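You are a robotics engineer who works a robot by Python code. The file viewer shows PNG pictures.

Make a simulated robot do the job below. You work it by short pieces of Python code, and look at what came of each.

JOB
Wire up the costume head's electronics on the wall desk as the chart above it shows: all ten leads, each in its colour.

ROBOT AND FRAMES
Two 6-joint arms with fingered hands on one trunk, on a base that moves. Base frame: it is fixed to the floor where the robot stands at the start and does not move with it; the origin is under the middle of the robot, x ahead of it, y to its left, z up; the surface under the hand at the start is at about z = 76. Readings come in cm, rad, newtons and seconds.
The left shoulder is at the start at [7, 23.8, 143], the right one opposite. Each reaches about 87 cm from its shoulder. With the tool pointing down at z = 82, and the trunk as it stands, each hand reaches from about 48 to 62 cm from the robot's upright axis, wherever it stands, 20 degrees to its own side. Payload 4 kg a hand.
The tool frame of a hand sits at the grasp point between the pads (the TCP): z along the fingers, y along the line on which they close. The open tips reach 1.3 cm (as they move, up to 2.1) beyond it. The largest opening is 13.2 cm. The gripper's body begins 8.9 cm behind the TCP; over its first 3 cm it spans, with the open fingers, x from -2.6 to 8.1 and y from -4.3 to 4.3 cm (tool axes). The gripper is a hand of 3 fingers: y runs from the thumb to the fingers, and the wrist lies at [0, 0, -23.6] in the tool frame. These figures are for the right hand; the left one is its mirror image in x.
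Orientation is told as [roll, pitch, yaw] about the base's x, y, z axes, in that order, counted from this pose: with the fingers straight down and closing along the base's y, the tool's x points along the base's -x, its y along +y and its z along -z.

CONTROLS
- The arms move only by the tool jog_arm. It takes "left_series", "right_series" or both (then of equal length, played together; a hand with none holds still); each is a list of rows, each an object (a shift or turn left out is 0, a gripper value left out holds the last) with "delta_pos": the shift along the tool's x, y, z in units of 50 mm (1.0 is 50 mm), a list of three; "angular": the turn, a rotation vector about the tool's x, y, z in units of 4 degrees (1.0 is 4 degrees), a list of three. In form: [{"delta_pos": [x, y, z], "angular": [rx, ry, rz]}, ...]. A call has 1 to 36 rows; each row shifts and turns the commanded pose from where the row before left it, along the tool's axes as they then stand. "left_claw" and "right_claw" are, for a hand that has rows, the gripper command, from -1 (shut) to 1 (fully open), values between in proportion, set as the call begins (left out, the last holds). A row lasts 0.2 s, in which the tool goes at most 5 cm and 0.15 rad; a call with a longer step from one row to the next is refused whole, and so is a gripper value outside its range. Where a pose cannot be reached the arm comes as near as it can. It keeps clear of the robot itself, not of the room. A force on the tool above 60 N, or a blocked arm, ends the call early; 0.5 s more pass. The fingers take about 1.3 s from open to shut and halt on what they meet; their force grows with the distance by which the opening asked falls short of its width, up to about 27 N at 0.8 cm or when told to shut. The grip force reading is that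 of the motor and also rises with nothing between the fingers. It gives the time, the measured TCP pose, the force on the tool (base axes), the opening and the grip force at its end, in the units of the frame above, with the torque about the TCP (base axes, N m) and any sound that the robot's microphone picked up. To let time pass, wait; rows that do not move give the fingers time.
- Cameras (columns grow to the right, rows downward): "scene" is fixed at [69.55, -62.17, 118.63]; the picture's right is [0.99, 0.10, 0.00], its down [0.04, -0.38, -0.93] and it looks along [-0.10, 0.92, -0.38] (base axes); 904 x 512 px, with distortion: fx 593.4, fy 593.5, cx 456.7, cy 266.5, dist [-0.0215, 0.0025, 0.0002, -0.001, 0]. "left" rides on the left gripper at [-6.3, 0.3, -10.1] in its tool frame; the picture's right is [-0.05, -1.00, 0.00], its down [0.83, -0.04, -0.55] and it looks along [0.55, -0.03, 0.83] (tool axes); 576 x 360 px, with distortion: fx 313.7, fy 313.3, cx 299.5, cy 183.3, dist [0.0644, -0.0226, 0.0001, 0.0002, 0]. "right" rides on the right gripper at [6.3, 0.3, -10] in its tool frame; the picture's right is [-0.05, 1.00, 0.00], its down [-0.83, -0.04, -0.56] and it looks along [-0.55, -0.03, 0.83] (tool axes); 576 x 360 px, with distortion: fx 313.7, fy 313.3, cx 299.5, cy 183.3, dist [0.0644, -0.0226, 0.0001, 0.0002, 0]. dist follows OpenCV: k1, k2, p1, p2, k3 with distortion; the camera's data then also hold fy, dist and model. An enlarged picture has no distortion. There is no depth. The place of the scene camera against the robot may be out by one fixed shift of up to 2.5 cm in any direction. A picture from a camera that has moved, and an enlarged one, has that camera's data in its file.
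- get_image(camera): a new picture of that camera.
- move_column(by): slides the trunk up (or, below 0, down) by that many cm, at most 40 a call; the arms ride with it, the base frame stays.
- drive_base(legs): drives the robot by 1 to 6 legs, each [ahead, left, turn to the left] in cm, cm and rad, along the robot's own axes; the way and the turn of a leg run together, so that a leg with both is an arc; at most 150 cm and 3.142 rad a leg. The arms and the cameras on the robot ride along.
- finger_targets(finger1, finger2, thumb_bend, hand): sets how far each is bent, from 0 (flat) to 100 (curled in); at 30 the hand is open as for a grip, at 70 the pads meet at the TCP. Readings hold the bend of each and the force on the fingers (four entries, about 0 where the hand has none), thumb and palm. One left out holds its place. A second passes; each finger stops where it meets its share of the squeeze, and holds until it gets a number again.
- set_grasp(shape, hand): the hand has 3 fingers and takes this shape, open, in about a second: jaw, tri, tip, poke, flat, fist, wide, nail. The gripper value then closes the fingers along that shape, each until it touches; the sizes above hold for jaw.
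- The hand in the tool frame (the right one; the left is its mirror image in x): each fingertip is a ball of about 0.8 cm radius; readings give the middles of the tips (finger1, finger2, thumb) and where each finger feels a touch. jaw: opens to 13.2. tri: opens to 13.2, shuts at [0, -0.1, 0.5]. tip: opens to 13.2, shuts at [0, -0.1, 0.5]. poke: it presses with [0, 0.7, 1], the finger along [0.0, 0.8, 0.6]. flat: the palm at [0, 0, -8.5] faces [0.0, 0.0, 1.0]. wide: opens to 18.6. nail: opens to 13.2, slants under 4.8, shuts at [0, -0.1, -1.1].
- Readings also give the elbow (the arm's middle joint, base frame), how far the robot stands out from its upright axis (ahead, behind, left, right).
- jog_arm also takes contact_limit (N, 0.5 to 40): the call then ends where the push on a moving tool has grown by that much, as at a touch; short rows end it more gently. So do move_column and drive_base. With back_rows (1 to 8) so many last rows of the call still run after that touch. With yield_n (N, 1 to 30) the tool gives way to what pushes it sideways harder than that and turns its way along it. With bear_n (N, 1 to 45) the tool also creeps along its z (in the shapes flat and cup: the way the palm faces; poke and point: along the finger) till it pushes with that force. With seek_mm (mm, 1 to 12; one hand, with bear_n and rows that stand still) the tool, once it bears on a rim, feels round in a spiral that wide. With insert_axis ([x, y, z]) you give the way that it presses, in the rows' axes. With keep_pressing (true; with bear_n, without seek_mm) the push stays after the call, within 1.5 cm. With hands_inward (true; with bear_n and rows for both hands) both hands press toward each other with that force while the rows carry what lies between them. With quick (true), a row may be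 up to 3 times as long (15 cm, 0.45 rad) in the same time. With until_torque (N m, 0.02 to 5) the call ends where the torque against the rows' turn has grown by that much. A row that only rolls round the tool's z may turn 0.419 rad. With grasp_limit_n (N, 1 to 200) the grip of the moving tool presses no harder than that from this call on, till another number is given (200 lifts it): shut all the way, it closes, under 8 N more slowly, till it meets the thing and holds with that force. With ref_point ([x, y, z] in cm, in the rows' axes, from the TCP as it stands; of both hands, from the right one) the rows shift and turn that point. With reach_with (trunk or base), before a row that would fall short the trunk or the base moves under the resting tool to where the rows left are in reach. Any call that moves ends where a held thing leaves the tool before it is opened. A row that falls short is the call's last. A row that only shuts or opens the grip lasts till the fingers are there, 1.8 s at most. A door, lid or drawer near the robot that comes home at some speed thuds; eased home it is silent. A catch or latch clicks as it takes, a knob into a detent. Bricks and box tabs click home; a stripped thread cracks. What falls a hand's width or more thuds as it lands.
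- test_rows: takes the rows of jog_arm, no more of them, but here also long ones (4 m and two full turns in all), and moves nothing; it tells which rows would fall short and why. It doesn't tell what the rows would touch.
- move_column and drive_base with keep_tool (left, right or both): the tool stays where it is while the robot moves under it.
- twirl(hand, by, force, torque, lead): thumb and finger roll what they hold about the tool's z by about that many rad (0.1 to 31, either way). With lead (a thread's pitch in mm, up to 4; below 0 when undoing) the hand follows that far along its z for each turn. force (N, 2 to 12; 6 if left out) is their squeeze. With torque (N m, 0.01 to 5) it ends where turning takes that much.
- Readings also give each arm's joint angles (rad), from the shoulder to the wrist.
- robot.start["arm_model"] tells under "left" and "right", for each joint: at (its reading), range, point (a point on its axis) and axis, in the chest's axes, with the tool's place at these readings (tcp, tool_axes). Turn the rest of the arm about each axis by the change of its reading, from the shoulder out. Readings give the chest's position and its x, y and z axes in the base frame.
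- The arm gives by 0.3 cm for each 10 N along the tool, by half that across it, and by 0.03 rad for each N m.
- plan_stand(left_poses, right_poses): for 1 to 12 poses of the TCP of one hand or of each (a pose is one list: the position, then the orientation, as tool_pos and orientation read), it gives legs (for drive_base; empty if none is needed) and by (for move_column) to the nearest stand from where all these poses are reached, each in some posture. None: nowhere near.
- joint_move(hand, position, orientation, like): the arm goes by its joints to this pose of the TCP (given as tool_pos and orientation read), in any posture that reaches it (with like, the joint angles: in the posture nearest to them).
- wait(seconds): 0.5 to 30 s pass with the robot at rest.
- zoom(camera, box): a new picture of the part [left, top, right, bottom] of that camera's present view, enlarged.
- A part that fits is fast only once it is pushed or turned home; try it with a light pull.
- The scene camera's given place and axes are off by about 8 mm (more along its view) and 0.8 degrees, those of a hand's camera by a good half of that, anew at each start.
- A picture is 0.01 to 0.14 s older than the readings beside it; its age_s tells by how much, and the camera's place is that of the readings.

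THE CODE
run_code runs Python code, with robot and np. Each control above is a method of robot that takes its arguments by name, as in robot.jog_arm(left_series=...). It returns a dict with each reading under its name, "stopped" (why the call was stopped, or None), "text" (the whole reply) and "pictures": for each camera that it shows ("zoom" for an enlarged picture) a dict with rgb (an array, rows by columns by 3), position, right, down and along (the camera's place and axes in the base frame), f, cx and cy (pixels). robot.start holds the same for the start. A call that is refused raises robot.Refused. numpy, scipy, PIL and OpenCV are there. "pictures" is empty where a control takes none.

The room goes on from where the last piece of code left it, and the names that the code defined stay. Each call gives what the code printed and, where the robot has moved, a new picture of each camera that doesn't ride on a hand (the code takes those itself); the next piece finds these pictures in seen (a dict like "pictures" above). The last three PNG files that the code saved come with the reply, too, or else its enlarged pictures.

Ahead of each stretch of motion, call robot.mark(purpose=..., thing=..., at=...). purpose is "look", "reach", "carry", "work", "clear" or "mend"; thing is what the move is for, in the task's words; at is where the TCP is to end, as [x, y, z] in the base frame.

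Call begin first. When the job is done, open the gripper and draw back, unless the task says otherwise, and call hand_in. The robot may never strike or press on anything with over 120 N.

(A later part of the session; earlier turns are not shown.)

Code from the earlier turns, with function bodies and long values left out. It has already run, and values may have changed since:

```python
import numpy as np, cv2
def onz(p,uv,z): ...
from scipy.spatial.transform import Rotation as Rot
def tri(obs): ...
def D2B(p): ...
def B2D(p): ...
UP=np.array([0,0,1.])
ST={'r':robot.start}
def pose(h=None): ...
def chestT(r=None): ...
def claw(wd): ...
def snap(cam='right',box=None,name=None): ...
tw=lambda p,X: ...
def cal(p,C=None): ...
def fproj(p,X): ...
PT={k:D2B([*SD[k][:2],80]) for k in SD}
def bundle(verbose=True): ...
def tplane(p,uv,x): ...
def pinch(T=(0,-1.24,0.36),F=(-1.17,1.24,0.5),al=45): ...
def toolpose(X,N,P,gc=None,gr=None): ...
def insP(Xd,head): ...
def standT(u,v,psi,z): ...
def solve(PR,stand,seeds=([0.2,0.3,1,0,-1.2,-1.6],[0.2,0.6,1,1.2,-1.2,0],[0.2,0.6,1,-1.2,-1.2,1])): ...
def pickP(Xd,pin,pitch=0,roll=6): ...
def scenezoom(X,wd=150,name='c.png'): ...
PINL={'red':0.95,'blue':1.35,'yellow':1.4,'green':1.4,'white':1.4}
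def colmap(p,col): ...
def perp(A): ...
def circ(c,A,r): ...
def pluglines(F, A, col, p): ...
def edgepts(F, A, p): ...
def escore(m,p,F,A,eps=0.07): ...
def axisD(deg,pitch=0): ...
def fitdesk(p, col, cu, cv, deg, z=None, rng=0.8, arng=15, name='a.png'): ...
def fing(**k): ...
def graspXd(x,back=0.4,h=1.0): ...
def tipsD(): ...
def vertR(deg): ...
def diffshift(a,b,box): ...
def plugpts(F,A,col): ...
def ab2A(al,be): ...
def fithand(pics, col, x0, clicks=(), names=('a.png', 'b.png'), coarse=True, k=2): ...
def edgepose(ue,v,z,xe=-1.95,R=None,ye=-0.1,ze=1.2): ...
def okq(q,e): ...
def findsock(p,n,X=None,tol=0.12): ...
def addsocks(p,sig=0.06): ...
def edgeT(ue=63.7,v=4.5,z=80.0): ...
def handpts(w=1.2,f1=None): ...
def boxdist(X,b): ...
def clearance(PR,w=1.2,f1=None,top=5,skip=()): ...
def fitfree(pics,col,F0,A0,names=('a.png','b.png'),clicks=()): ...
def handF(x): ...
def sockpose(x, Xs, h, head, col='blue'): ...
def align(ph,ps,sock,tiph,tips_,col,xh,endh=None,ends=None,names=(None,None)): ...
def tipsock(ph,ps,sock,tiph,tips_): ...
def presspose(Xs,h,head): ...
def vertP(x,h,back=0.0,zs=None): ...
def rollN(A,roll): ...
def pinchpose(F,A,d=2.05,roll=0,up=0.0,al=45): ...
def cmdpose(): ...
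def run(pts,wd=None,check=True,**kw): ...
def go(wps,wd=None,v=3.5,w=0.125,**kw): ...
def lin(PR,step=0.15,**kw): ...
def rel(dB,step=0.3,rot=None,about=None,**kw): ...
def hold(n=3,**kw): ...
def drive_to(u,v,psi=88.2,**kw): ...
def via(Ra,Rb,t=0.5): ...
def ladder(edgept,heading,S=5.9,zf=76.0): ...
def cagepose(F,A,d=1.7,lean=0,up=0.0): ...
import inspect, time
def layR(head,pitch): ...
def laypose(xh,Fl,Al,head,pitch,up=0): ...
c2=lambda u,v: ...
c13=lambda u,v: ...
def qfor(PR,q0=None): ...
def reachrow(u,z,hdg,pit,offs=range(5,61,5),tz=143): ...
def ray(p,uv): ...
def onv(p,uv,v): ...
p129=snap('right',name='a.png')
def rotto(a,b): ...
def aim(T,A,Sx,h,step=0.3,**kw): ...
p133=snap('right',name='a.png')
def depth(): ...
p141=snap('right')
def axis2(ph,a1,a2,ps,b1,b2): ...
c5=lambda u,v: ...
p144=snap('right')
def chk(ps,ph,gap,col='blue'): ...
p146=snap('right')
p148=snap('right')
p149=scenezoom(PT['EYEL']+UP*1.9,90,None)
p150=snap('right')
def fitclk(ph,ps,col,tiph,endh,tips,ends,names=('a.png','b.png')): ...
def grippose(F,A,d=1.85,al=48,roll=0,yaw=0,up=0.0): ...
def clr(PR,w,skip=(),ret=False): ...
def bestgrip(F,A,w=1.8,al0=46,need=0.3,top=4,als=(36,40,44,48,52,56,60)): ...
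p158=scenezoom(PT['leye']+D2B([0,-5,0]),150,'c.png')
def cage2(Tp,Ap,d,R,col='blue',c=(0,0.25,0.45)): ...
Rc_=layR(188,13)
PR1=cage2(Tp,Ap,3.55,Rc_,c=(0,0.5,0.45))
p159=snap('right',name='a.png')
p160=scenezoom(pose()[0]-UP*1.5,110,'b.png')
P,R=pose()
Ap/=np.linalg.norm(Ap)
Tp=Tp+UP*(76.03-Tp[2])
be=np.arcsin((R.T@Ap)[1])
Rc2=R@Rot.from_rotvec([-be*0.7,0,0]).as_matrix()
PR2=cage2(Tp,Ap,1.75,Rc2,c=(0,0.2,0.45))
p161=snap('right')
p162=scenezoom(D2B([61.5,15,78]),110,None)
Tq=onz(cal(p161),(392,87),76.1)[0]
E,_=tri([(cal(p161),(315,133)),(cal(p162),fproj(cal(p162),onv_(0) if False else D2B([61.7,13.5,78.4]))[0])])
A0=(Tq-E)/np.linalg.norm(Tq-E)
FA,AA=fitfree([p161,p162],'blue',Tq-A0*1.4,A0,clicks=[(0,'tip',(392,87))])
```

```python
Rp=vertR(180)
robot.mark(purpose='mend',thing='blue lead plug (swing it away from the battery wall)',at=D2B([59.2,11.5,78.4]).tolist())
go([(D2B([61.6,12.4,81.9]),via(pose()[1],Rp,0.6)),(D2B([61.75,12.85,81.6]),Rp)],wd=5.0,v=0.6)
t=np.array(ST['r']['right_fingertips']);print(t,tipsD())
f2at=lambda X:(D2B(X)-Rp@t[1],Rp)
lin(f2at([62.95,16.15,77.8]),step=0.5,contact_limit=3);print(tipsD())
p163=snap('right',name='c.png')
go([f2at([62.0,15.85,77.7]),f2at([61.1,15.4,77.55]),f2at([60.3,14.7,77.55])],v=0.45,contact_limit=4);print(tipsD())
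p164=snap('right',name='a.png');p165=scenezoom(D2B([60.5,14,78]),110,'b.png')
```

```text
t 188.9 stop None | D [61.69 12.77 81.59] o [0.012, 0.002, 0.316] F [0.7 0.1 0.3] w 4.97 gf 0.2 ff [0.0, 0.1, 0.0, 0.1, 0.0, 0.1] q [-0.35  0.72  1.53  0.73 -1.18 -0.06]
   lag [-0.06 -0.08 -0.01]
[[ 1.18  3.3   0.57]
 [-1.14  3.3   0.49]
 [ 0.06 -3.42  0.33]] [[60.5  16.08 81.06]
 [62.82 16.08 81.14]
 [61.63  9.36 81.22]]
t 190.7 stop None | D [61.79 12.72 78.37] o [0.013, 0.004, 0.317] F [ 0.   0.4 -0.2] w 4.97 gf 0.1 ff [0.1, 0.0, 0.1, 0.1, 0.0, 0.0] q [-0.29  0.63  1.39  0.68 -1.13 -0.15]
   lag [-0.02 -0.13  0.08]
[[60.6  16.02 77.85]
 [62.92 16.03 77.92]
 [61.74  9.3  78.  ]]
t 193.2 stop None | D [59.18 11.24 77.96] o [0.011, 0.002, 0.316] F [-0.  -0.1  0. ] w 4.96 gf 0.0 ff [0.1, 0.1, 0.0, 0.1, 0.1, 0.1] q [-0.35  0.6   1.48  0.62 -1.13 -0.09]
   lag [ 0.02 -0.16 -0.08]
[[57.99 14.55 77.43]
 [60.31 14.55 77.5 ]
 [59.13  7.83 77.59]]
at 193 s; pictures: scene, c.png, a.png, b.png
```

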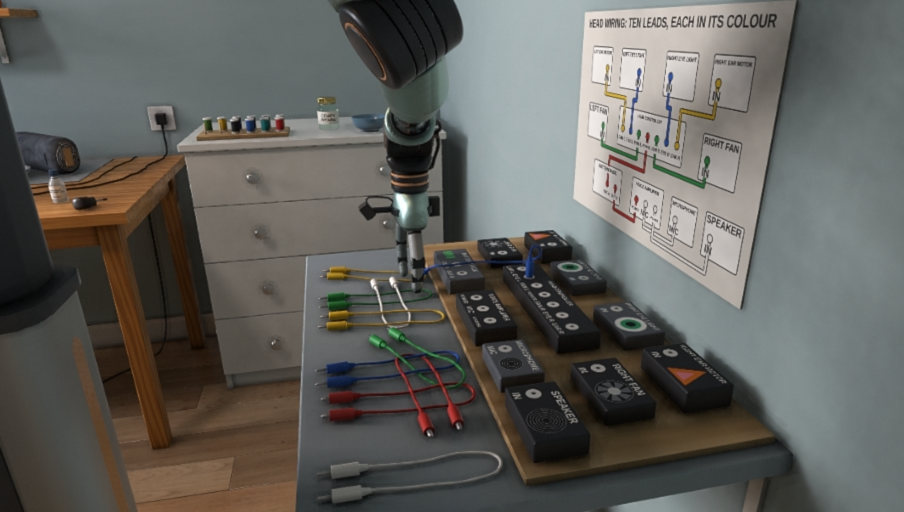

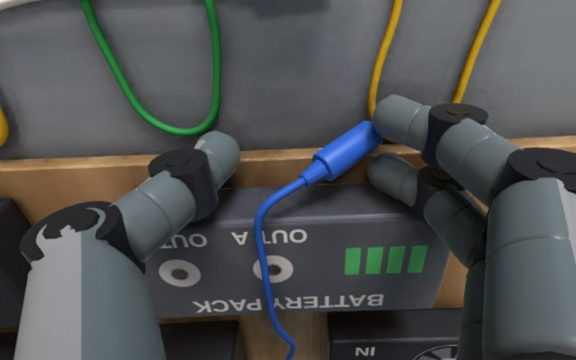

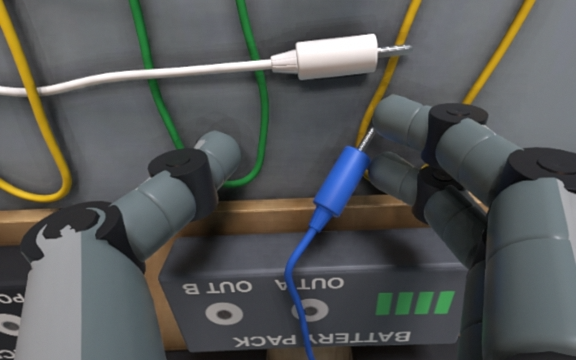

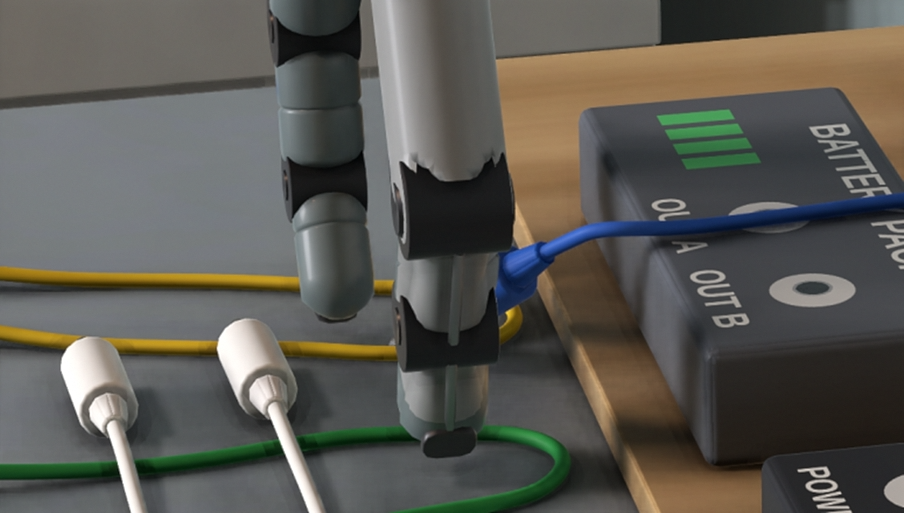

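```python
Tq=onz(cal(p164),(374,128),76.15)[0];E,_=tri([(cal(p164),(315,229)),(cal(p165),(545,253))]);print(B2D(Tq),B2D(E),np.linalg.norm(Tq-E))
A0=(Tq-E)/np.linalg.norm(Tq-E)
FA,AA=fitfree([p164,p165],'blue',Tq-A0*1.4,A0,clicks=[(0,'tip',(374,128)),(0,'end',(315,229)),(1,'end',(545,253))])
print(B2D(FA+AA*1.4))
def bestgrip(F,A,w=1.8,al0=46,need=0.25,top=3,als=(36,40,44,48,52,56,60),df2=2.45):
    out=[]
    for al in als:
        d=df2-1.2*np.sin(np.radians(al))
        for ro in range(-40,41,5):
            for ya in (-12,-6,0,6,12):
                for up in (-0.1,0,0.1):
                    PR=grippose(F,A,d,al,ro,ya,up);c=min(clr(PR,w),clr((PR[0]-PR[1][:,2]*1.5,PR[1]),w))
                    out.append((8*max(need-c,0)+((al-al0)/12)**2*0.5+(ro/30)**2*0.5+(ya/10)**2*0.5+(up+0.1)*2,c,al,ro,ya,d,up))
    out.sort();res=None;n=0
    for o in out[:60]:
        PR=grippose(F,A,o[5],o[2],o[3],o[4],o[6]);q,e,m=qfor(PR)
        ok=e<0.05 and m>0.05
        if ok or n==0: print(np.round(o,2),'ik',ok,q.round(2),clr(PR,w,ret=True)[1],'z',B2D(PR[1][:,2]).round(2))
        if ok:
            res=res or PR;n+=1
            if n>=top: break
    return res
PRc=bestgrip(FA,AA)
```

```text
[59.07896437 14.20597167 76.15      ] [62.03169573 11.49215154 79.01221759] 4.927040869440573
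in hand [-1.5   1.47  0.38 43.79 32.98] score [np.float64(0.53), np.float64(0.11)] click 0.053
   tip s 2.67 dist 1.86 [ 1.13  0.38 -1.43]
   tip s 1.27 dist 1.37 [-0.38  1.14 -0.66]
   tip s -1.79 dist 4.82 [ 2.6  -3.92  1.03]
front [59.9  13.44 76.87] heading 136.7 down 36.8
[59.08893818 14.21483166 76.03056947]
[  0.99   0.24  52.   -20.    -6.     1.5    0.1 ] ik True [-0.46  0.57  1.56  0.39 -0.87  0.5 ] ('f2_0', 'bat') z [ 0.15  0.23 -0.96]
[  1.24   0.24  56.   -20.    -6.     1.46   0.1 ] ik True [-0.43  0.53  1.57  0.28 -0.94  0.54] ('thnail', 'desk') z [ 0.21  0.19 -0.96]
[  1.36   0.27  44.   -20.   -12.     1.62   0.1 ] ik True [-0.5   0.65  1.52  0.66 -0.72  0.25] ('f2_0', 'bat') z [ 0.03  0.3  -0.95]
at 193 s; pictures: a.png, b.png
```

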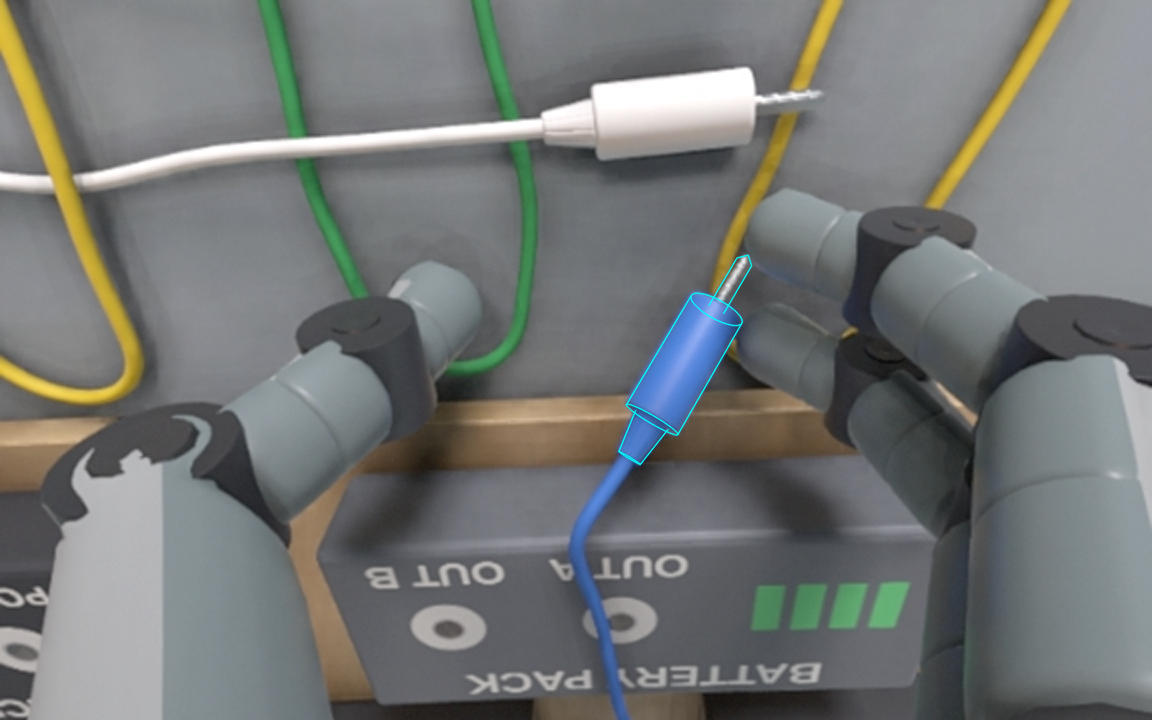

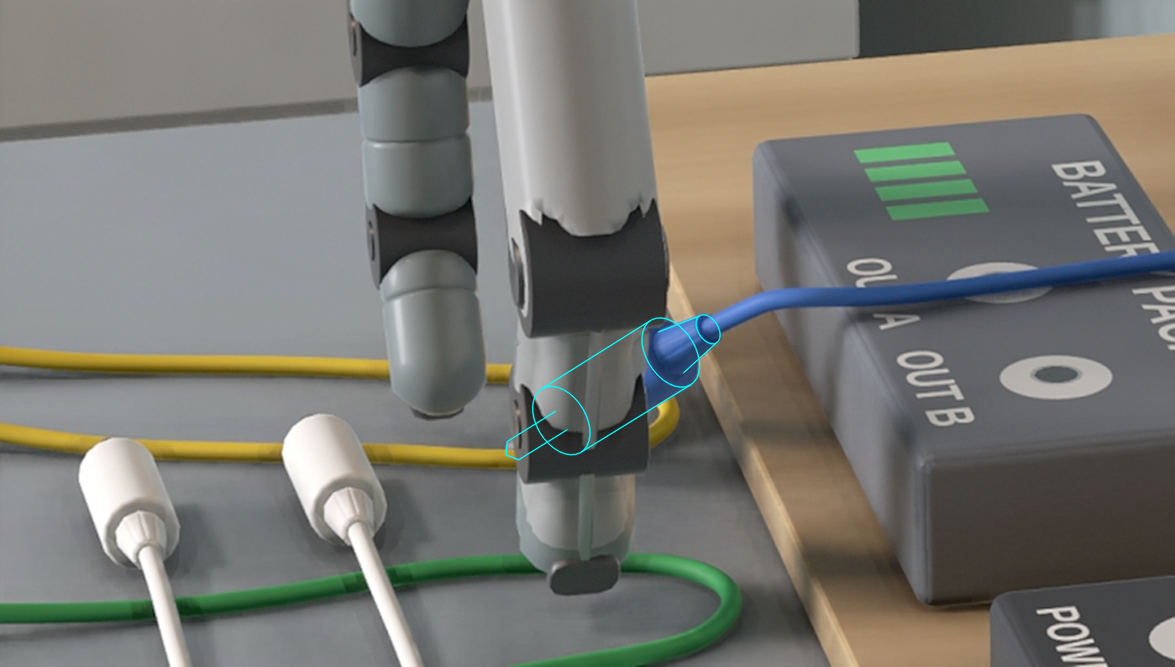

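```python
lin(f2at([60.05,13.35,77.55]),step=0.45)
Rg=vertR(163)
robot.mark(purpose='reach',thing='other plug of the blue lead',at=D2B([60.8,11.7,78.4]).tolist())
P,R=cmdpose()
go([(P+UP*1.2+D2B([0.2,0.5,0]),R),(D2B([60.0,11.4,81.0]),via(R,Rg,0.6))],v=0.9)
go([(D2B([60.7,11.7,81.2]),Rg)],wd=1.8,v=0.4)
p166=snap('right');p167=scenezoom(D2B([60.5,12,78]),110,'c.png')
A0=axisD(160,34);FA,AA=fitfree([p166,p167],'blue',D2B([58.5,12.7,76.05])-A0*1.4,A0)
```

```text
t 194.3 stop None | D [59.    9.95 78.28] o [0.014, 0.002, 0.317] F [0.3 0.5 0.8] w 4.96 gf 0.1 ff [0.1, 0.2, 0.0, 0.0, 0.0, 0.0] q [-0.39  0.61  1.51  0.63 -1.11 -0.07]
   lag [ 0.09 -0.1   0.24]
t 195.8 stop None | D [60.2  11.22 80.96] o [0.007, 0.001, 0.142] F [-0.2 -0.7  0.2] w 4.96 gf 0.0 ff [0.0, 0.1, 0.0, 0.0, 0.1, 0.0] q [-0.4   0.69  1.57  0.69 -1.16  0.14]
   lag [ 0.2  -0.18 -0.04]
t 196.6 stop None | D [60.85 11.49 81.18] o [0.01, 0.001, 0.018] F [ 0.2 -0.3  0. ] w 2.02 gf 0.0 ff [0.0, 0.1, 0.1, 0.1, 0.0, 0.0] q [-0.39  0.7   1.56  0.7  -1.16  0.26]
   lag [ 0.15 -0.21 -0.02]
in hand [-0.15 -0.2   3.49 49.47 25.89] score [np.float64(0.5), np.float64(0.59)] click 0.0
   tip s 0.11 dist 3.74 [ 1.24  1.98 -2.92]
   tip s -1.50 dist 3.40 [-0.01  2.73 -2.02]
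   tip s -2.43 dist 2.66 [ 1.9  -0.65 -1.74]
front [60.21 12.16 76.89] heading 130.1 down 35.4
at 197 s; pictures: scene, c.png, a.png, b.png
```

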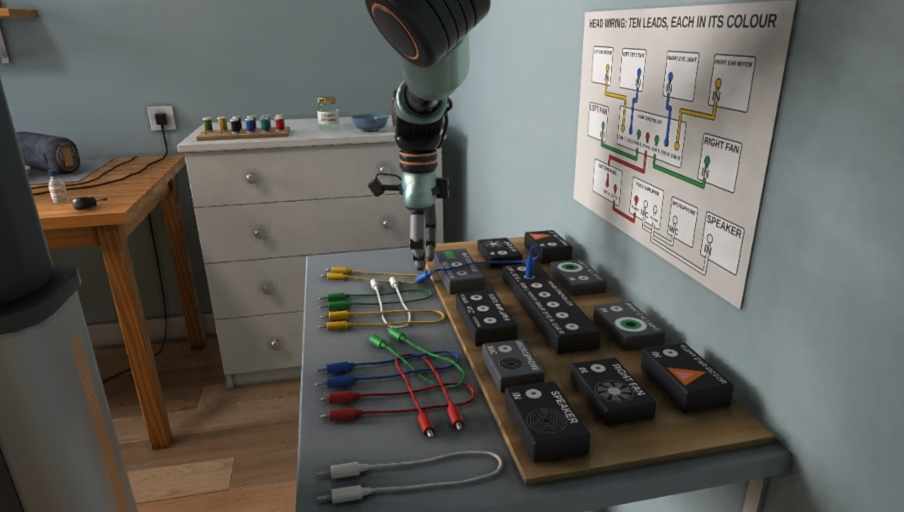

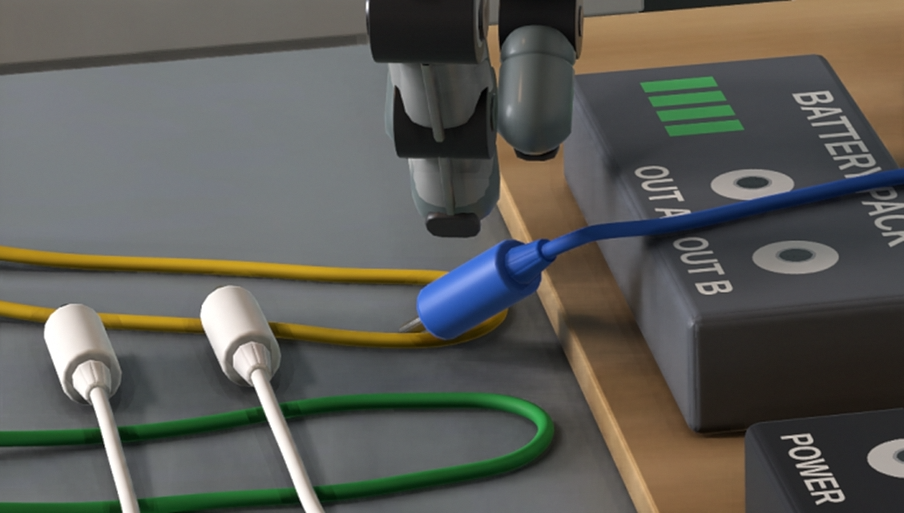

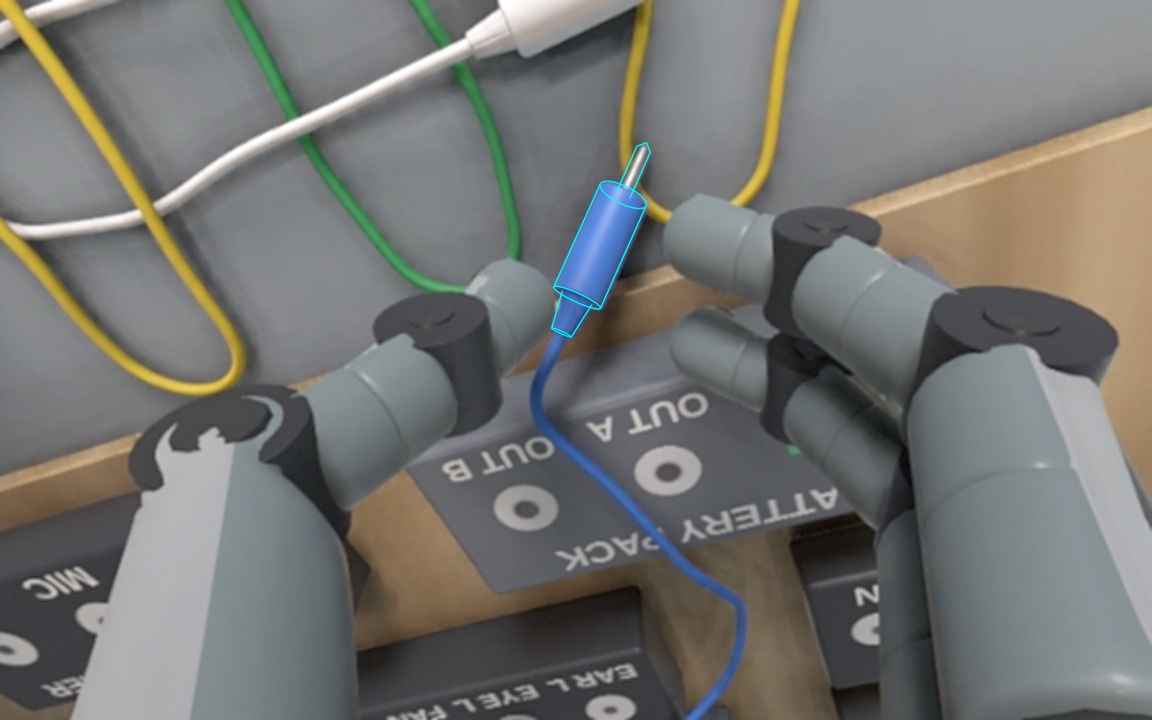

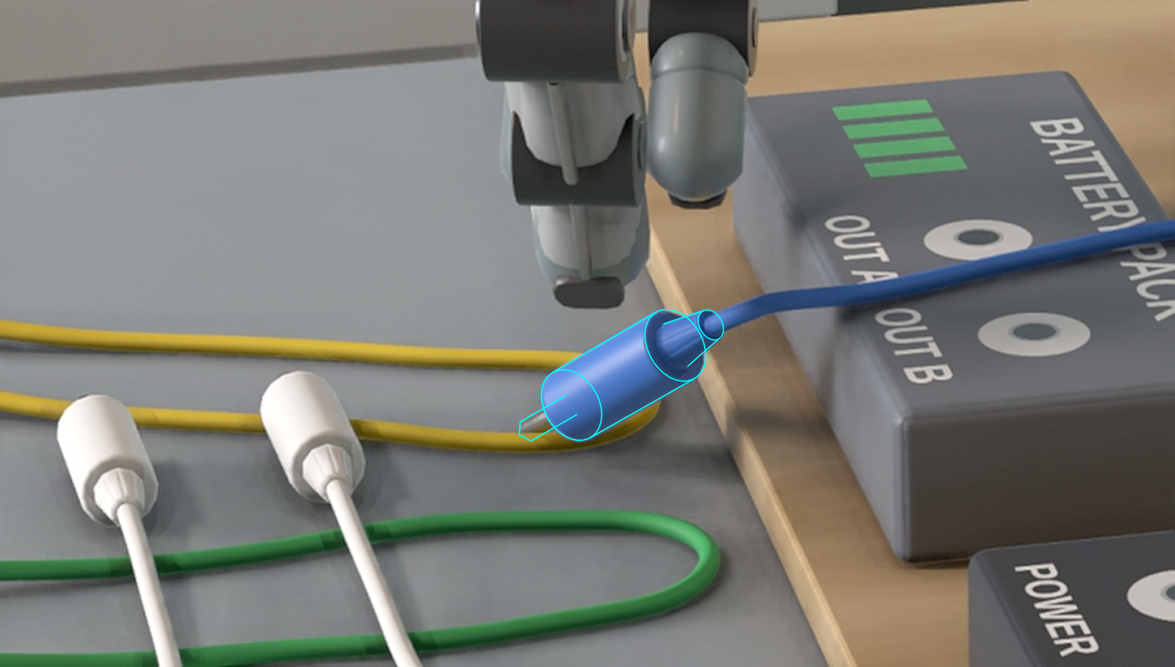

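```python
def bestgrip(F,A,w=1.8,al0=46,need=0.25,top=3,als=(36,40,44,48,52,56,60),df2=2.5,yas=(-18,-12,-6,0,6,12,18)):
    out=[]
    for al in als:
        d=df2-1.2*np.sin(np.radians(al))
        for ro in range(-40,41,5):
            for ya in yas:
                for up in (-0.1,0,0.1):
                    PR=grippose(F,A,d,al,ro,ya,up);c=min(clr(PR,w),clr((PR[0]-PR[1][:,2]*1.5,PR[1]),w))
                    out.append((8*max(need-c,0)+((al-al0)/12)**2*0.5+(ro/30)**2*0.5+(ya/10)**2*0.5+(up+0.1)*2,c,al,ro,ya,d,up))
    out.sort();res=None;n=0
    for o in out[:60]:
        PR=grippose(F,A,o[5],o[2],o[3],o[4],o[6]);q,e,m=qfor(PR)
        ok=e<0.05 and m>0.05
        if ok or n==0: print(np.round(o,2),'ik',ok,q.round(2),clr(PR,w,ret=True)[1],'z',B2D(PR[1][:,2]).round(2))
        if ok:
            res=res or PR;n+=1
            if n>=top: break
    return res
PRc=bestgrip(FA,AA,w=1.5,top=5,need=0.15)
clearance(PRc,1.5)
```

```text
[  1.17   0.14  48.   -30.    -6.     1.61   0.1 ] ik True [-0.59  0.59  1.59  0.29 -0.63  0.62] ('thnail', 'desk') z [ 0.17  0.37 -0.91]
[  1.27   0.2   56.   -25.    -6.     1.51   0.1 ] ik True [-0.51  0.52  1.6   0.18 -0.87  0.69] ('thnail', 'desk') z [ 0.25  0.24 -0.94]
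[  1.3    0.12  56.   -25.    -6.     1.51   0.  ] ik True [-0.5   0.52  1.6   0.18 -0.86  0.69] ('thnail', 'desk') z [ 0.25  0.24 -0.94]
[  1.32   0.11  52.   -30.     0.     1.55   0.1 ] ik True [-0.56  0.54  1.6   0.17 -0.71  0.78] ('thnail', 'desk') z [ 0.23  0.34 -0.91]
[  1.37   0.11  52.   -25.    -6.     1.55   0.1 ] ik True [-0.54  0.57  1.6   0.28 -0.78  0.66] ('f2_0', 'bat') z [ 0.2   0.28 -0.94]
clear [('thnail', 'desk', 0.14), ('f2_0', 'bat', 0.2), ('th_0', 'desk', 0.47), ('f2_1', 'bat', 0.5), ('f2nail', 'board', 0.78)]
at 197 s; pictures: none, as the robot has not moved
```

```python
go([(PRc[0]-PRc[1][:,2]*2.9,via(pose()[1],PRc[1],0.85)),(PRc[0]-PRc[1][:,2]*1.8,PRc[1])],wd=1.55,v=1.0)
lin(PRc,step=0.4,contact_limit=3)
p168=snap('right');p169=scenezoom(pose()[0],110,'c.png')
FA2,AA2=fitfree([p168,p169],'blue',FA,AA)
```

```text
t 198.1 stop None | D [60.74 10.17 79.91] o [0.434, 0.002, -0.112] F [-0.2  0.7 -0.3] w 1.65 gf 0.0 ff [0.1, 0.1, 0.0, 0.1, 0.1, 0.0] q [-0.67  0.64  1.67  0.27 -0.62  0.7 ]
   lag [ 0.14 -0.19 -0.05]
t 199.5 stop None | D [60.86 10.82 78.25] o [0.434, 0.001, -0.11] F [0.3 0.3 0.6] w 1.65 gf 0.1 ff [0.0, 0.0, 0.0, 0.0, 0.0, 0.0] q [-0.61  0.6   1.59  0.29 -0.6   0.63]
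   lag [-0.06 -0.2  -0.07]
in hand [ 0.26  0.1   0.78 48.91  3.59] score [np.float64(0.64), np.float64(0.26)] click 0.0
   tip s 0.61 dist 1.69 [ 0.48  1.47 -0.69]
   tip s -1.15 dist 1.72 [-0.58  1.54  0.52]
   tip s -0.53 dist 1.70 [ 0.17 -1.69 -0.04]
front [60.09 12.18 76.85] heading 131.9 down 34.6
at 200 s; pictures: scene, c.png, a.png, b.png
```

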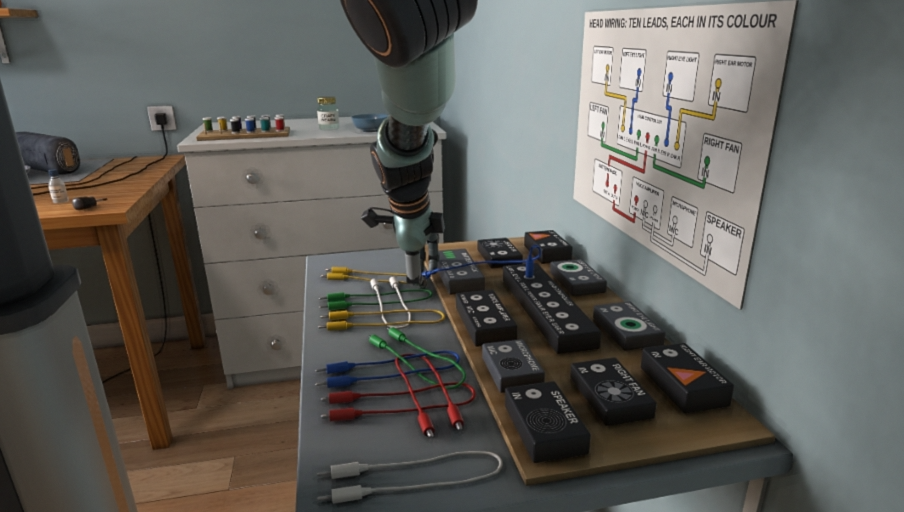

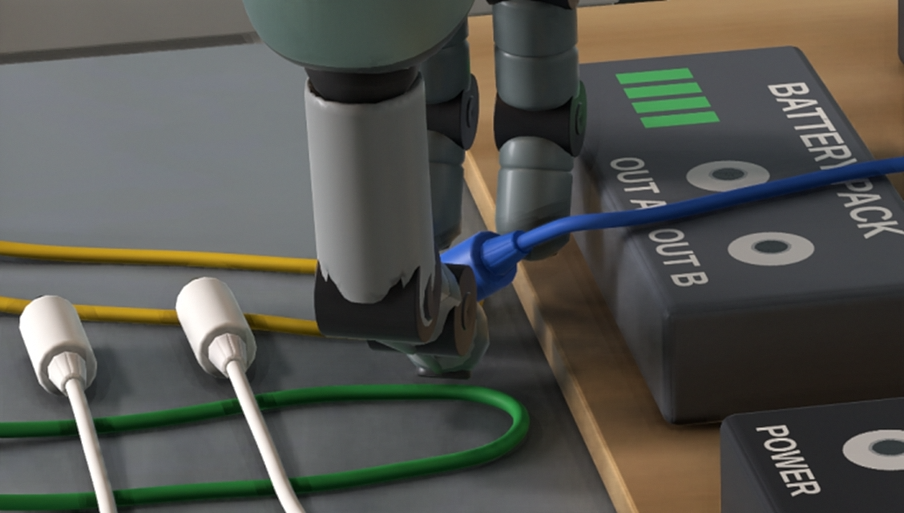

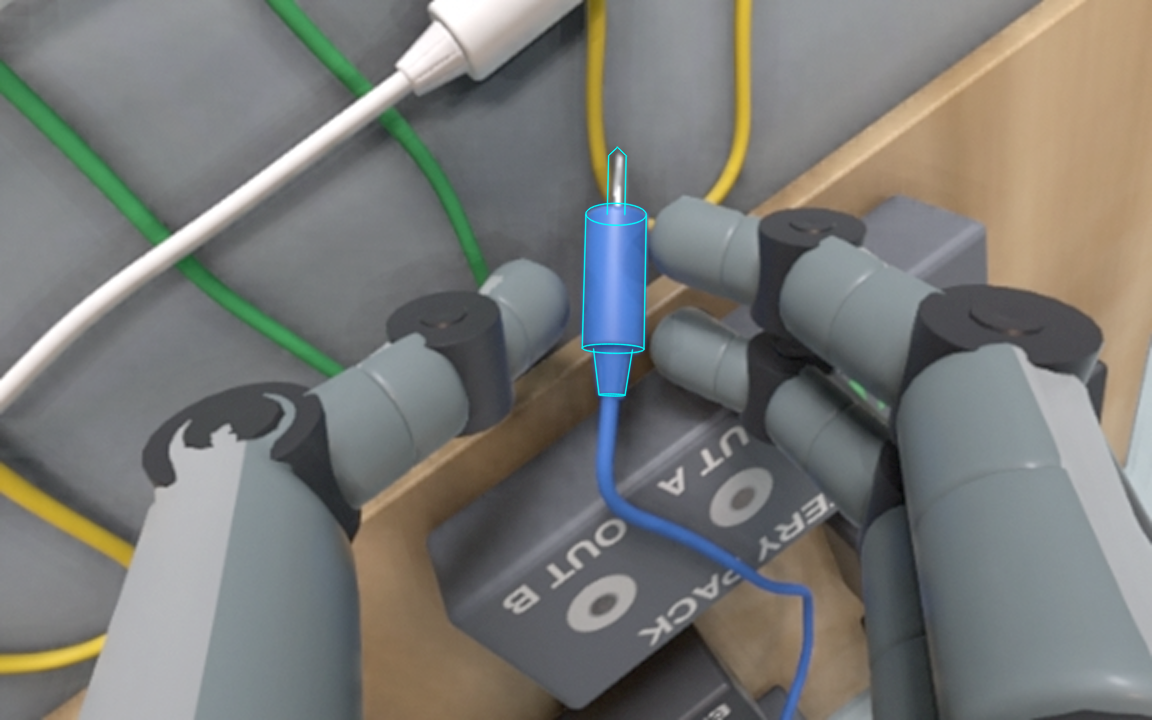

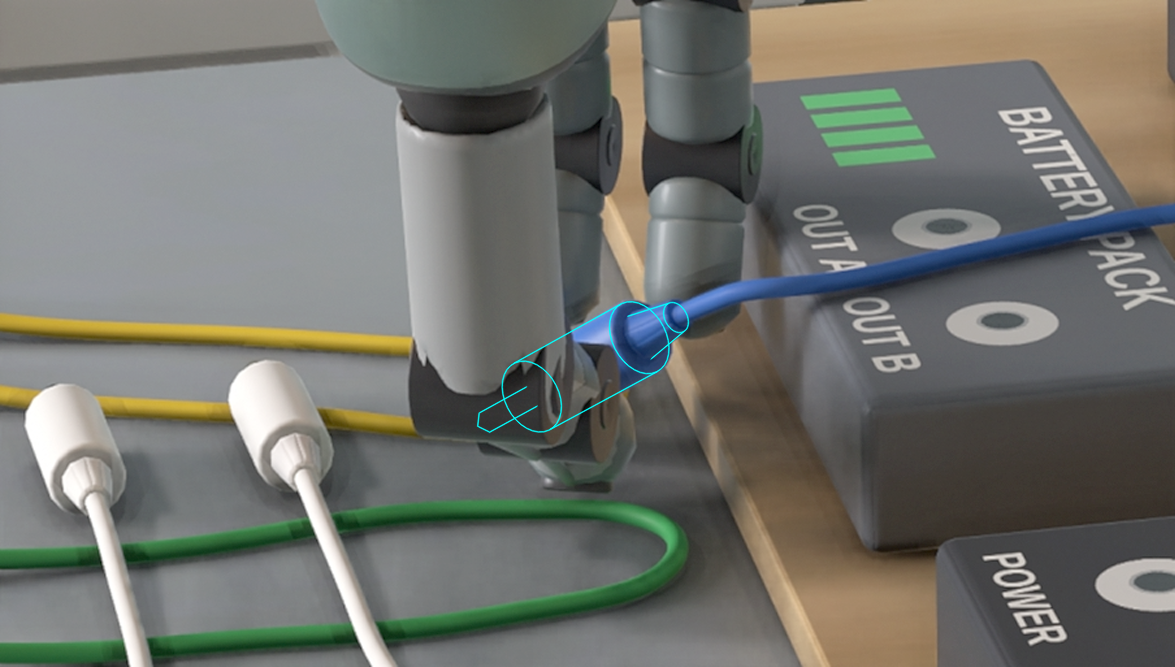

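```python
rel(AA2*0.13,step=0.2)
hold(1,right_claw=-1,grasp_limit_n=4)
print(ST['r']['right_fingertips'],ST['r'].get('right_touch'))
robot.mark(purpose='carry',thing='blue lead plug to the left eye light',at=(PT['leye']+UP*4).tolist())
Rl=layR(170,22)
P,R=cmdpose();go([(P+UP*1.5+D2B([-0.2,0,0]),R),(P+UP*5.5+D2B([0.5,-0.5,0]),via(R,Rl,0.7))],v=1.2)
print(ST['r']['right_fingertips'],ST['r'].get('right_touch'))
p170=snap('right');p171=scenezoom(pose()[0],110,'c.png')
xh=fithand([p170,p171],'blue',[0.16,0.1,0.7,47,0])
for p in (p129,p133,p141,p144,p146,p148,p150,p158,p159,p161):
    f=findsock(p,'leye',D2B([84.35,0.3,79.5]) if p['cam']=='right' else None,tol=0.2);print(p['id'],p['cam'],None if f is None else (f[0].round(1),B2D(f[1]).round(2),round(f[2],2),f[3]))
```

```text
t 200.0 stop None | D [60.98 10.97 78.27] o [0.434, -0.001, -0.11] F [-0.5  0.5  0.3] w 1.65 gf 0.0 ff [0.0, 0.1, 0.1, 0.0, 0.0, 0.0] q [-0.61  0.59  1.59  0.29 -0.6   0.62]
   lag [ 0.13 -0.13  0.03]
t 201.2 stop None | D [60.95 10.97 78.28] o [0.434, 0.001, -0.11] F [-0.7 -0.3  0.7] w 0.82 gf 3.0 ff [1.7, 1.4, 0.1, 0.0, 2.8, 0.0] q [-0.61  0.59  1.59  0.29 -0.6   0.62]
[[1.15, 1.04, 0.46], [-1.19, 1.11, 0.5], [-0.01, -1.28, 0.39]] [[0.82, 0.61, 0.81], [-0.91, 0.45, 0.23], [-0.11, -0.63, 0.34]]
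t 202.9 stop None | D [61.42 10.4  83.75] o [0.156, -0.278, 0.037] F [-0.2  0.8  0.9] w 0.8 gf 3.7 ff [1.1, 1.4, 0.0, 0.1, 2.4, 0.0] q [-0.52  0.63  1.8   0.24 -1.22  0.48]
   lag [ 0.07 -0.2   0.01]
[[1.15, 0.99, 0.53], [-1.19, 1.11, 0.5], [-0.01, -1.28, 0.39]] [[0.78, 0.49, 0.77], [-0.97, 0.53, 0.32], [0.02, -0.59, 0.44]]
in hand [ 0.18  0.09  0.79 43.21  3.07] score [np.float64(0.43), np.float64(0.11)] click 0.0
   tip s 0.52 dist 1.24 [ 0.62  0.87 -0.64]
   tip s -1.09 dist 1.34 [-0.62  1.07  0.5 ]
   tip s -0.50 dist 1.36 [ 0.15 -1.35 -0.04]
126 right None
130 right None
138 right None
141 right None
143 right None
145 right None
149 right None
157 scene (array([368.9, 188.8]), array([84.35, -0.75, 80.  ]), np.float64(0.84), np.int64(48))
158 right None
162 right None
at 203 s; pictures: scene, c.png, a.png, b.png
```

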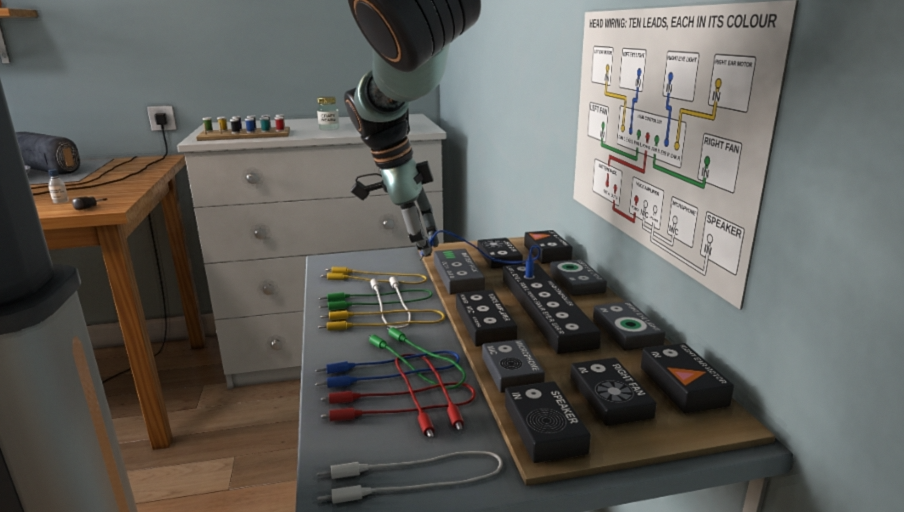

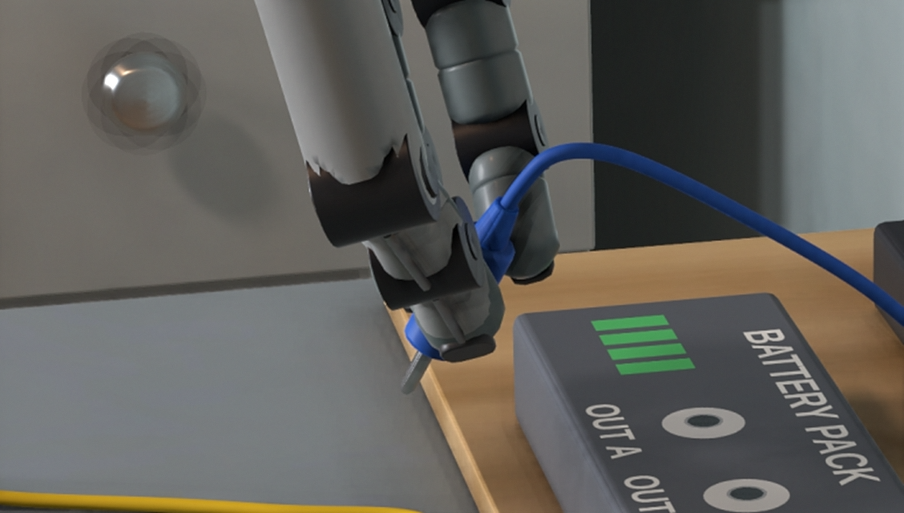

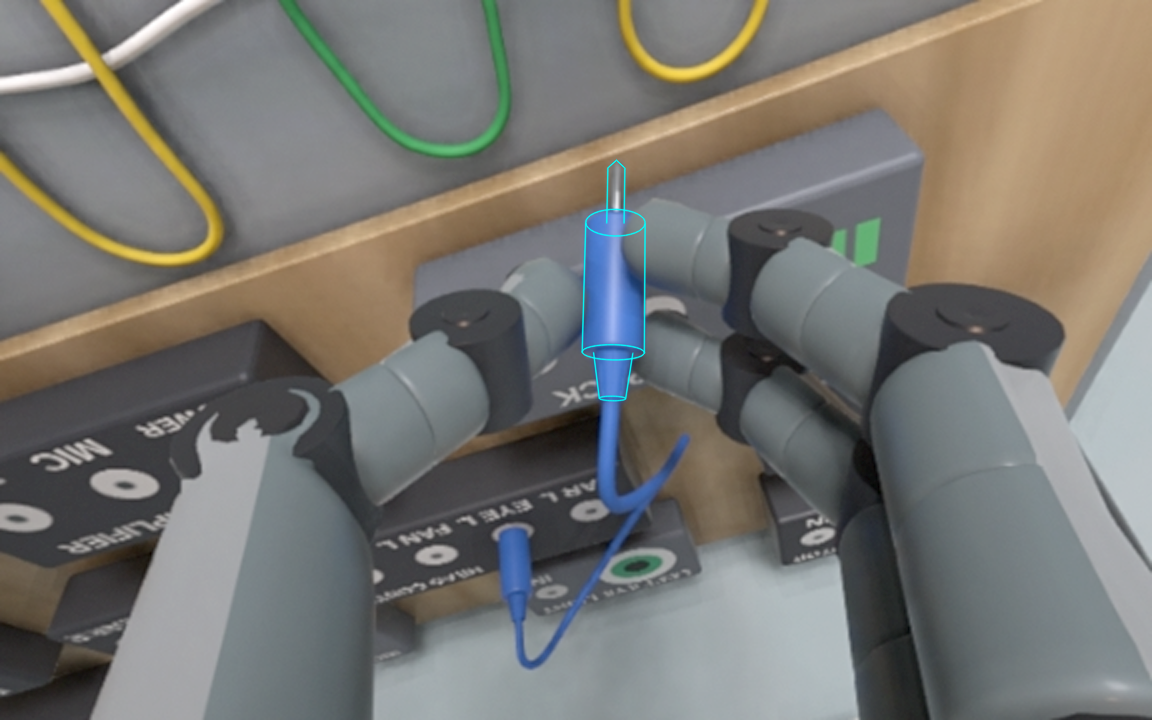

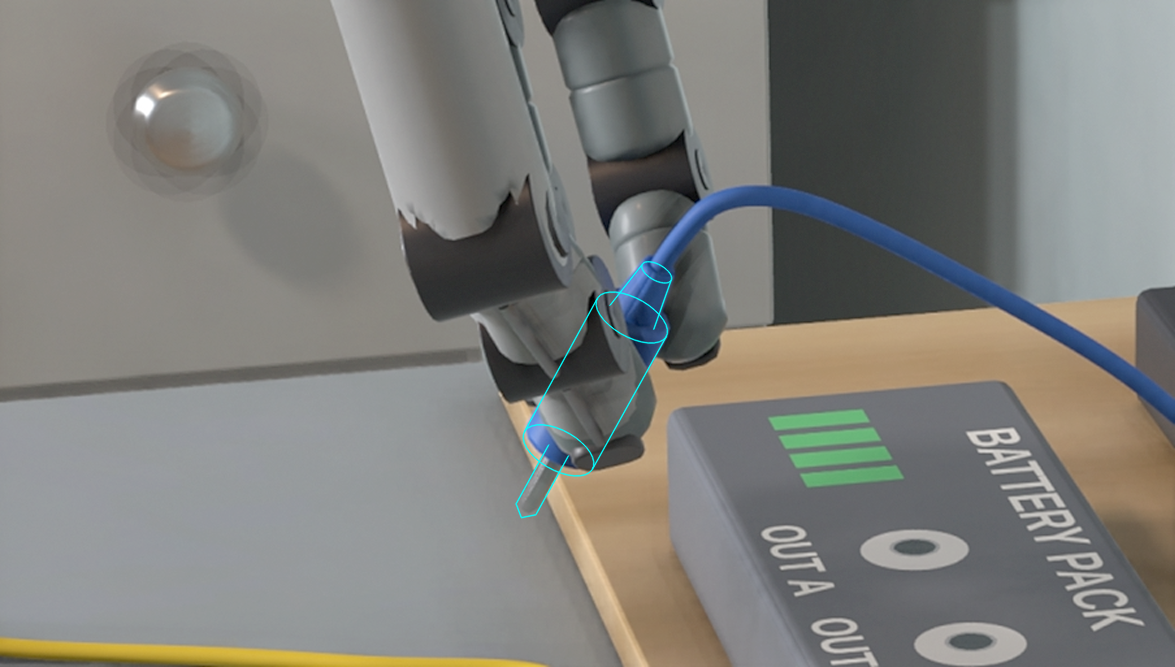

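```python
c4=lambda u,v:((u+.5)/4-.5+230,(v+.5)/4-.5+50)
X,e=tri([(cal(p150),c4(251,620)),(cal(p149 if False else p158),(368.9,188.8)),(cal(p148),c4(246,632)),(cal(p170),c2(552,592)),(cal(p161),(30,326))][:4]);print(B2D(X),e);PT['leye']=X
X,e=tri([(cal(p133),(114,190)),(cal(p129),(112,132)),(cal(p158),(567,373))]);print(B2D(X),e);PT['reye']=X
for g in (8,14,20):
    hold(1,right_claw=-1,grasp_limit_n=g);print(ST['r']['right_fingertips'],ST['r'].get('right_touch'))
p172=snap('right');p173=scenezoom(pose()[0],110,'c.png')
xh=fithand([p172,p173],'blue',xh+[0,0,0,-5,0])
```

```text
[85.40087499  1.33001651 79.06150128] [0.11395185473994432, 0.05627506279373198, 0.08389283376142484, 0.14804375445543763]
[ 85.2011491  -10.31149671  79.06509117] [0.04638707637510185, 0.05000734792654109, 0.03143890163191407]
t 203.5 stop None | D [61.43 10.43 83.76] o [0.157, -0.278, 0.037] F [-0.2 -0.6 -0.2] w 0.66 gf 6.1 ff [2.0, 3.3, 0.0, 0.0, 5.3, 0.0] q [-0.52  0.63  1.8   0.24 -1.22  0.48]
[[1.18, 0.94, 0.57], [-1.19, 1.11, 0.5], [0.01, -1.09, 0.32]] [[0.66, 0.57, 0.91], [-0.9, 0.58, 0.31], [-0.07, -0.53, 0.38]]
t 203.9 stop None | D [61.43 10.43 83.76] o [0.157, -0.278, 0.037] F [ 0.1  0.8 -1. ] w 0.58 gf 9.9 ff [3.0, 4.9, 0.0, 0.0, 7.9, 0.1] q [-0.52  0.63  1.8   0.24 -1.22  0.48]
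[[1.18, 0.94, 0.57], [-1.23, 0.97, 0.55], [0.01, -1.09, 0.32]] [[0.67, 0.58, 1.11], [-0.9, 0.61, 0.27], [-0.16, -0.54, 0.46]]
t 204.5 stop None | D [61.43 10.42 83.75] o [0.157, -0.278, 0.037] F [-0.2 -0.8  0.1] w 0.52 gf 14.5 ff [5.1, 7.6, 0.0, 0.0, 12.3, 0.0] q [-0.52  0.63  1.8   0.24 -1.22  0.48]
[[1.18, 0.94, 0.57], [-1.23, 0.97, 0.55], [-0.03, -1.05, 0.26]] [[0.7, 0.6, 1.21], [-0.87, 0.62, 0.26], [0.03, -0.41, 0.4]]
in hand [ 0.13  0.15  0.88 37.2  -3.76] score [np.float64(0.33), np.float64(0.13)] click 0.0
   tip s 0.33 dist 1.31 [ 0.85  0.81 -0.58]
   tip s -1.14 dist 1.15 [-0.67  0.74  0.57]
   tip s -0.51 dist 1.26 [ 0.15 -1.24 -0.22]
at 205 s; pictures: scene, c.png, a.png, b.png
```

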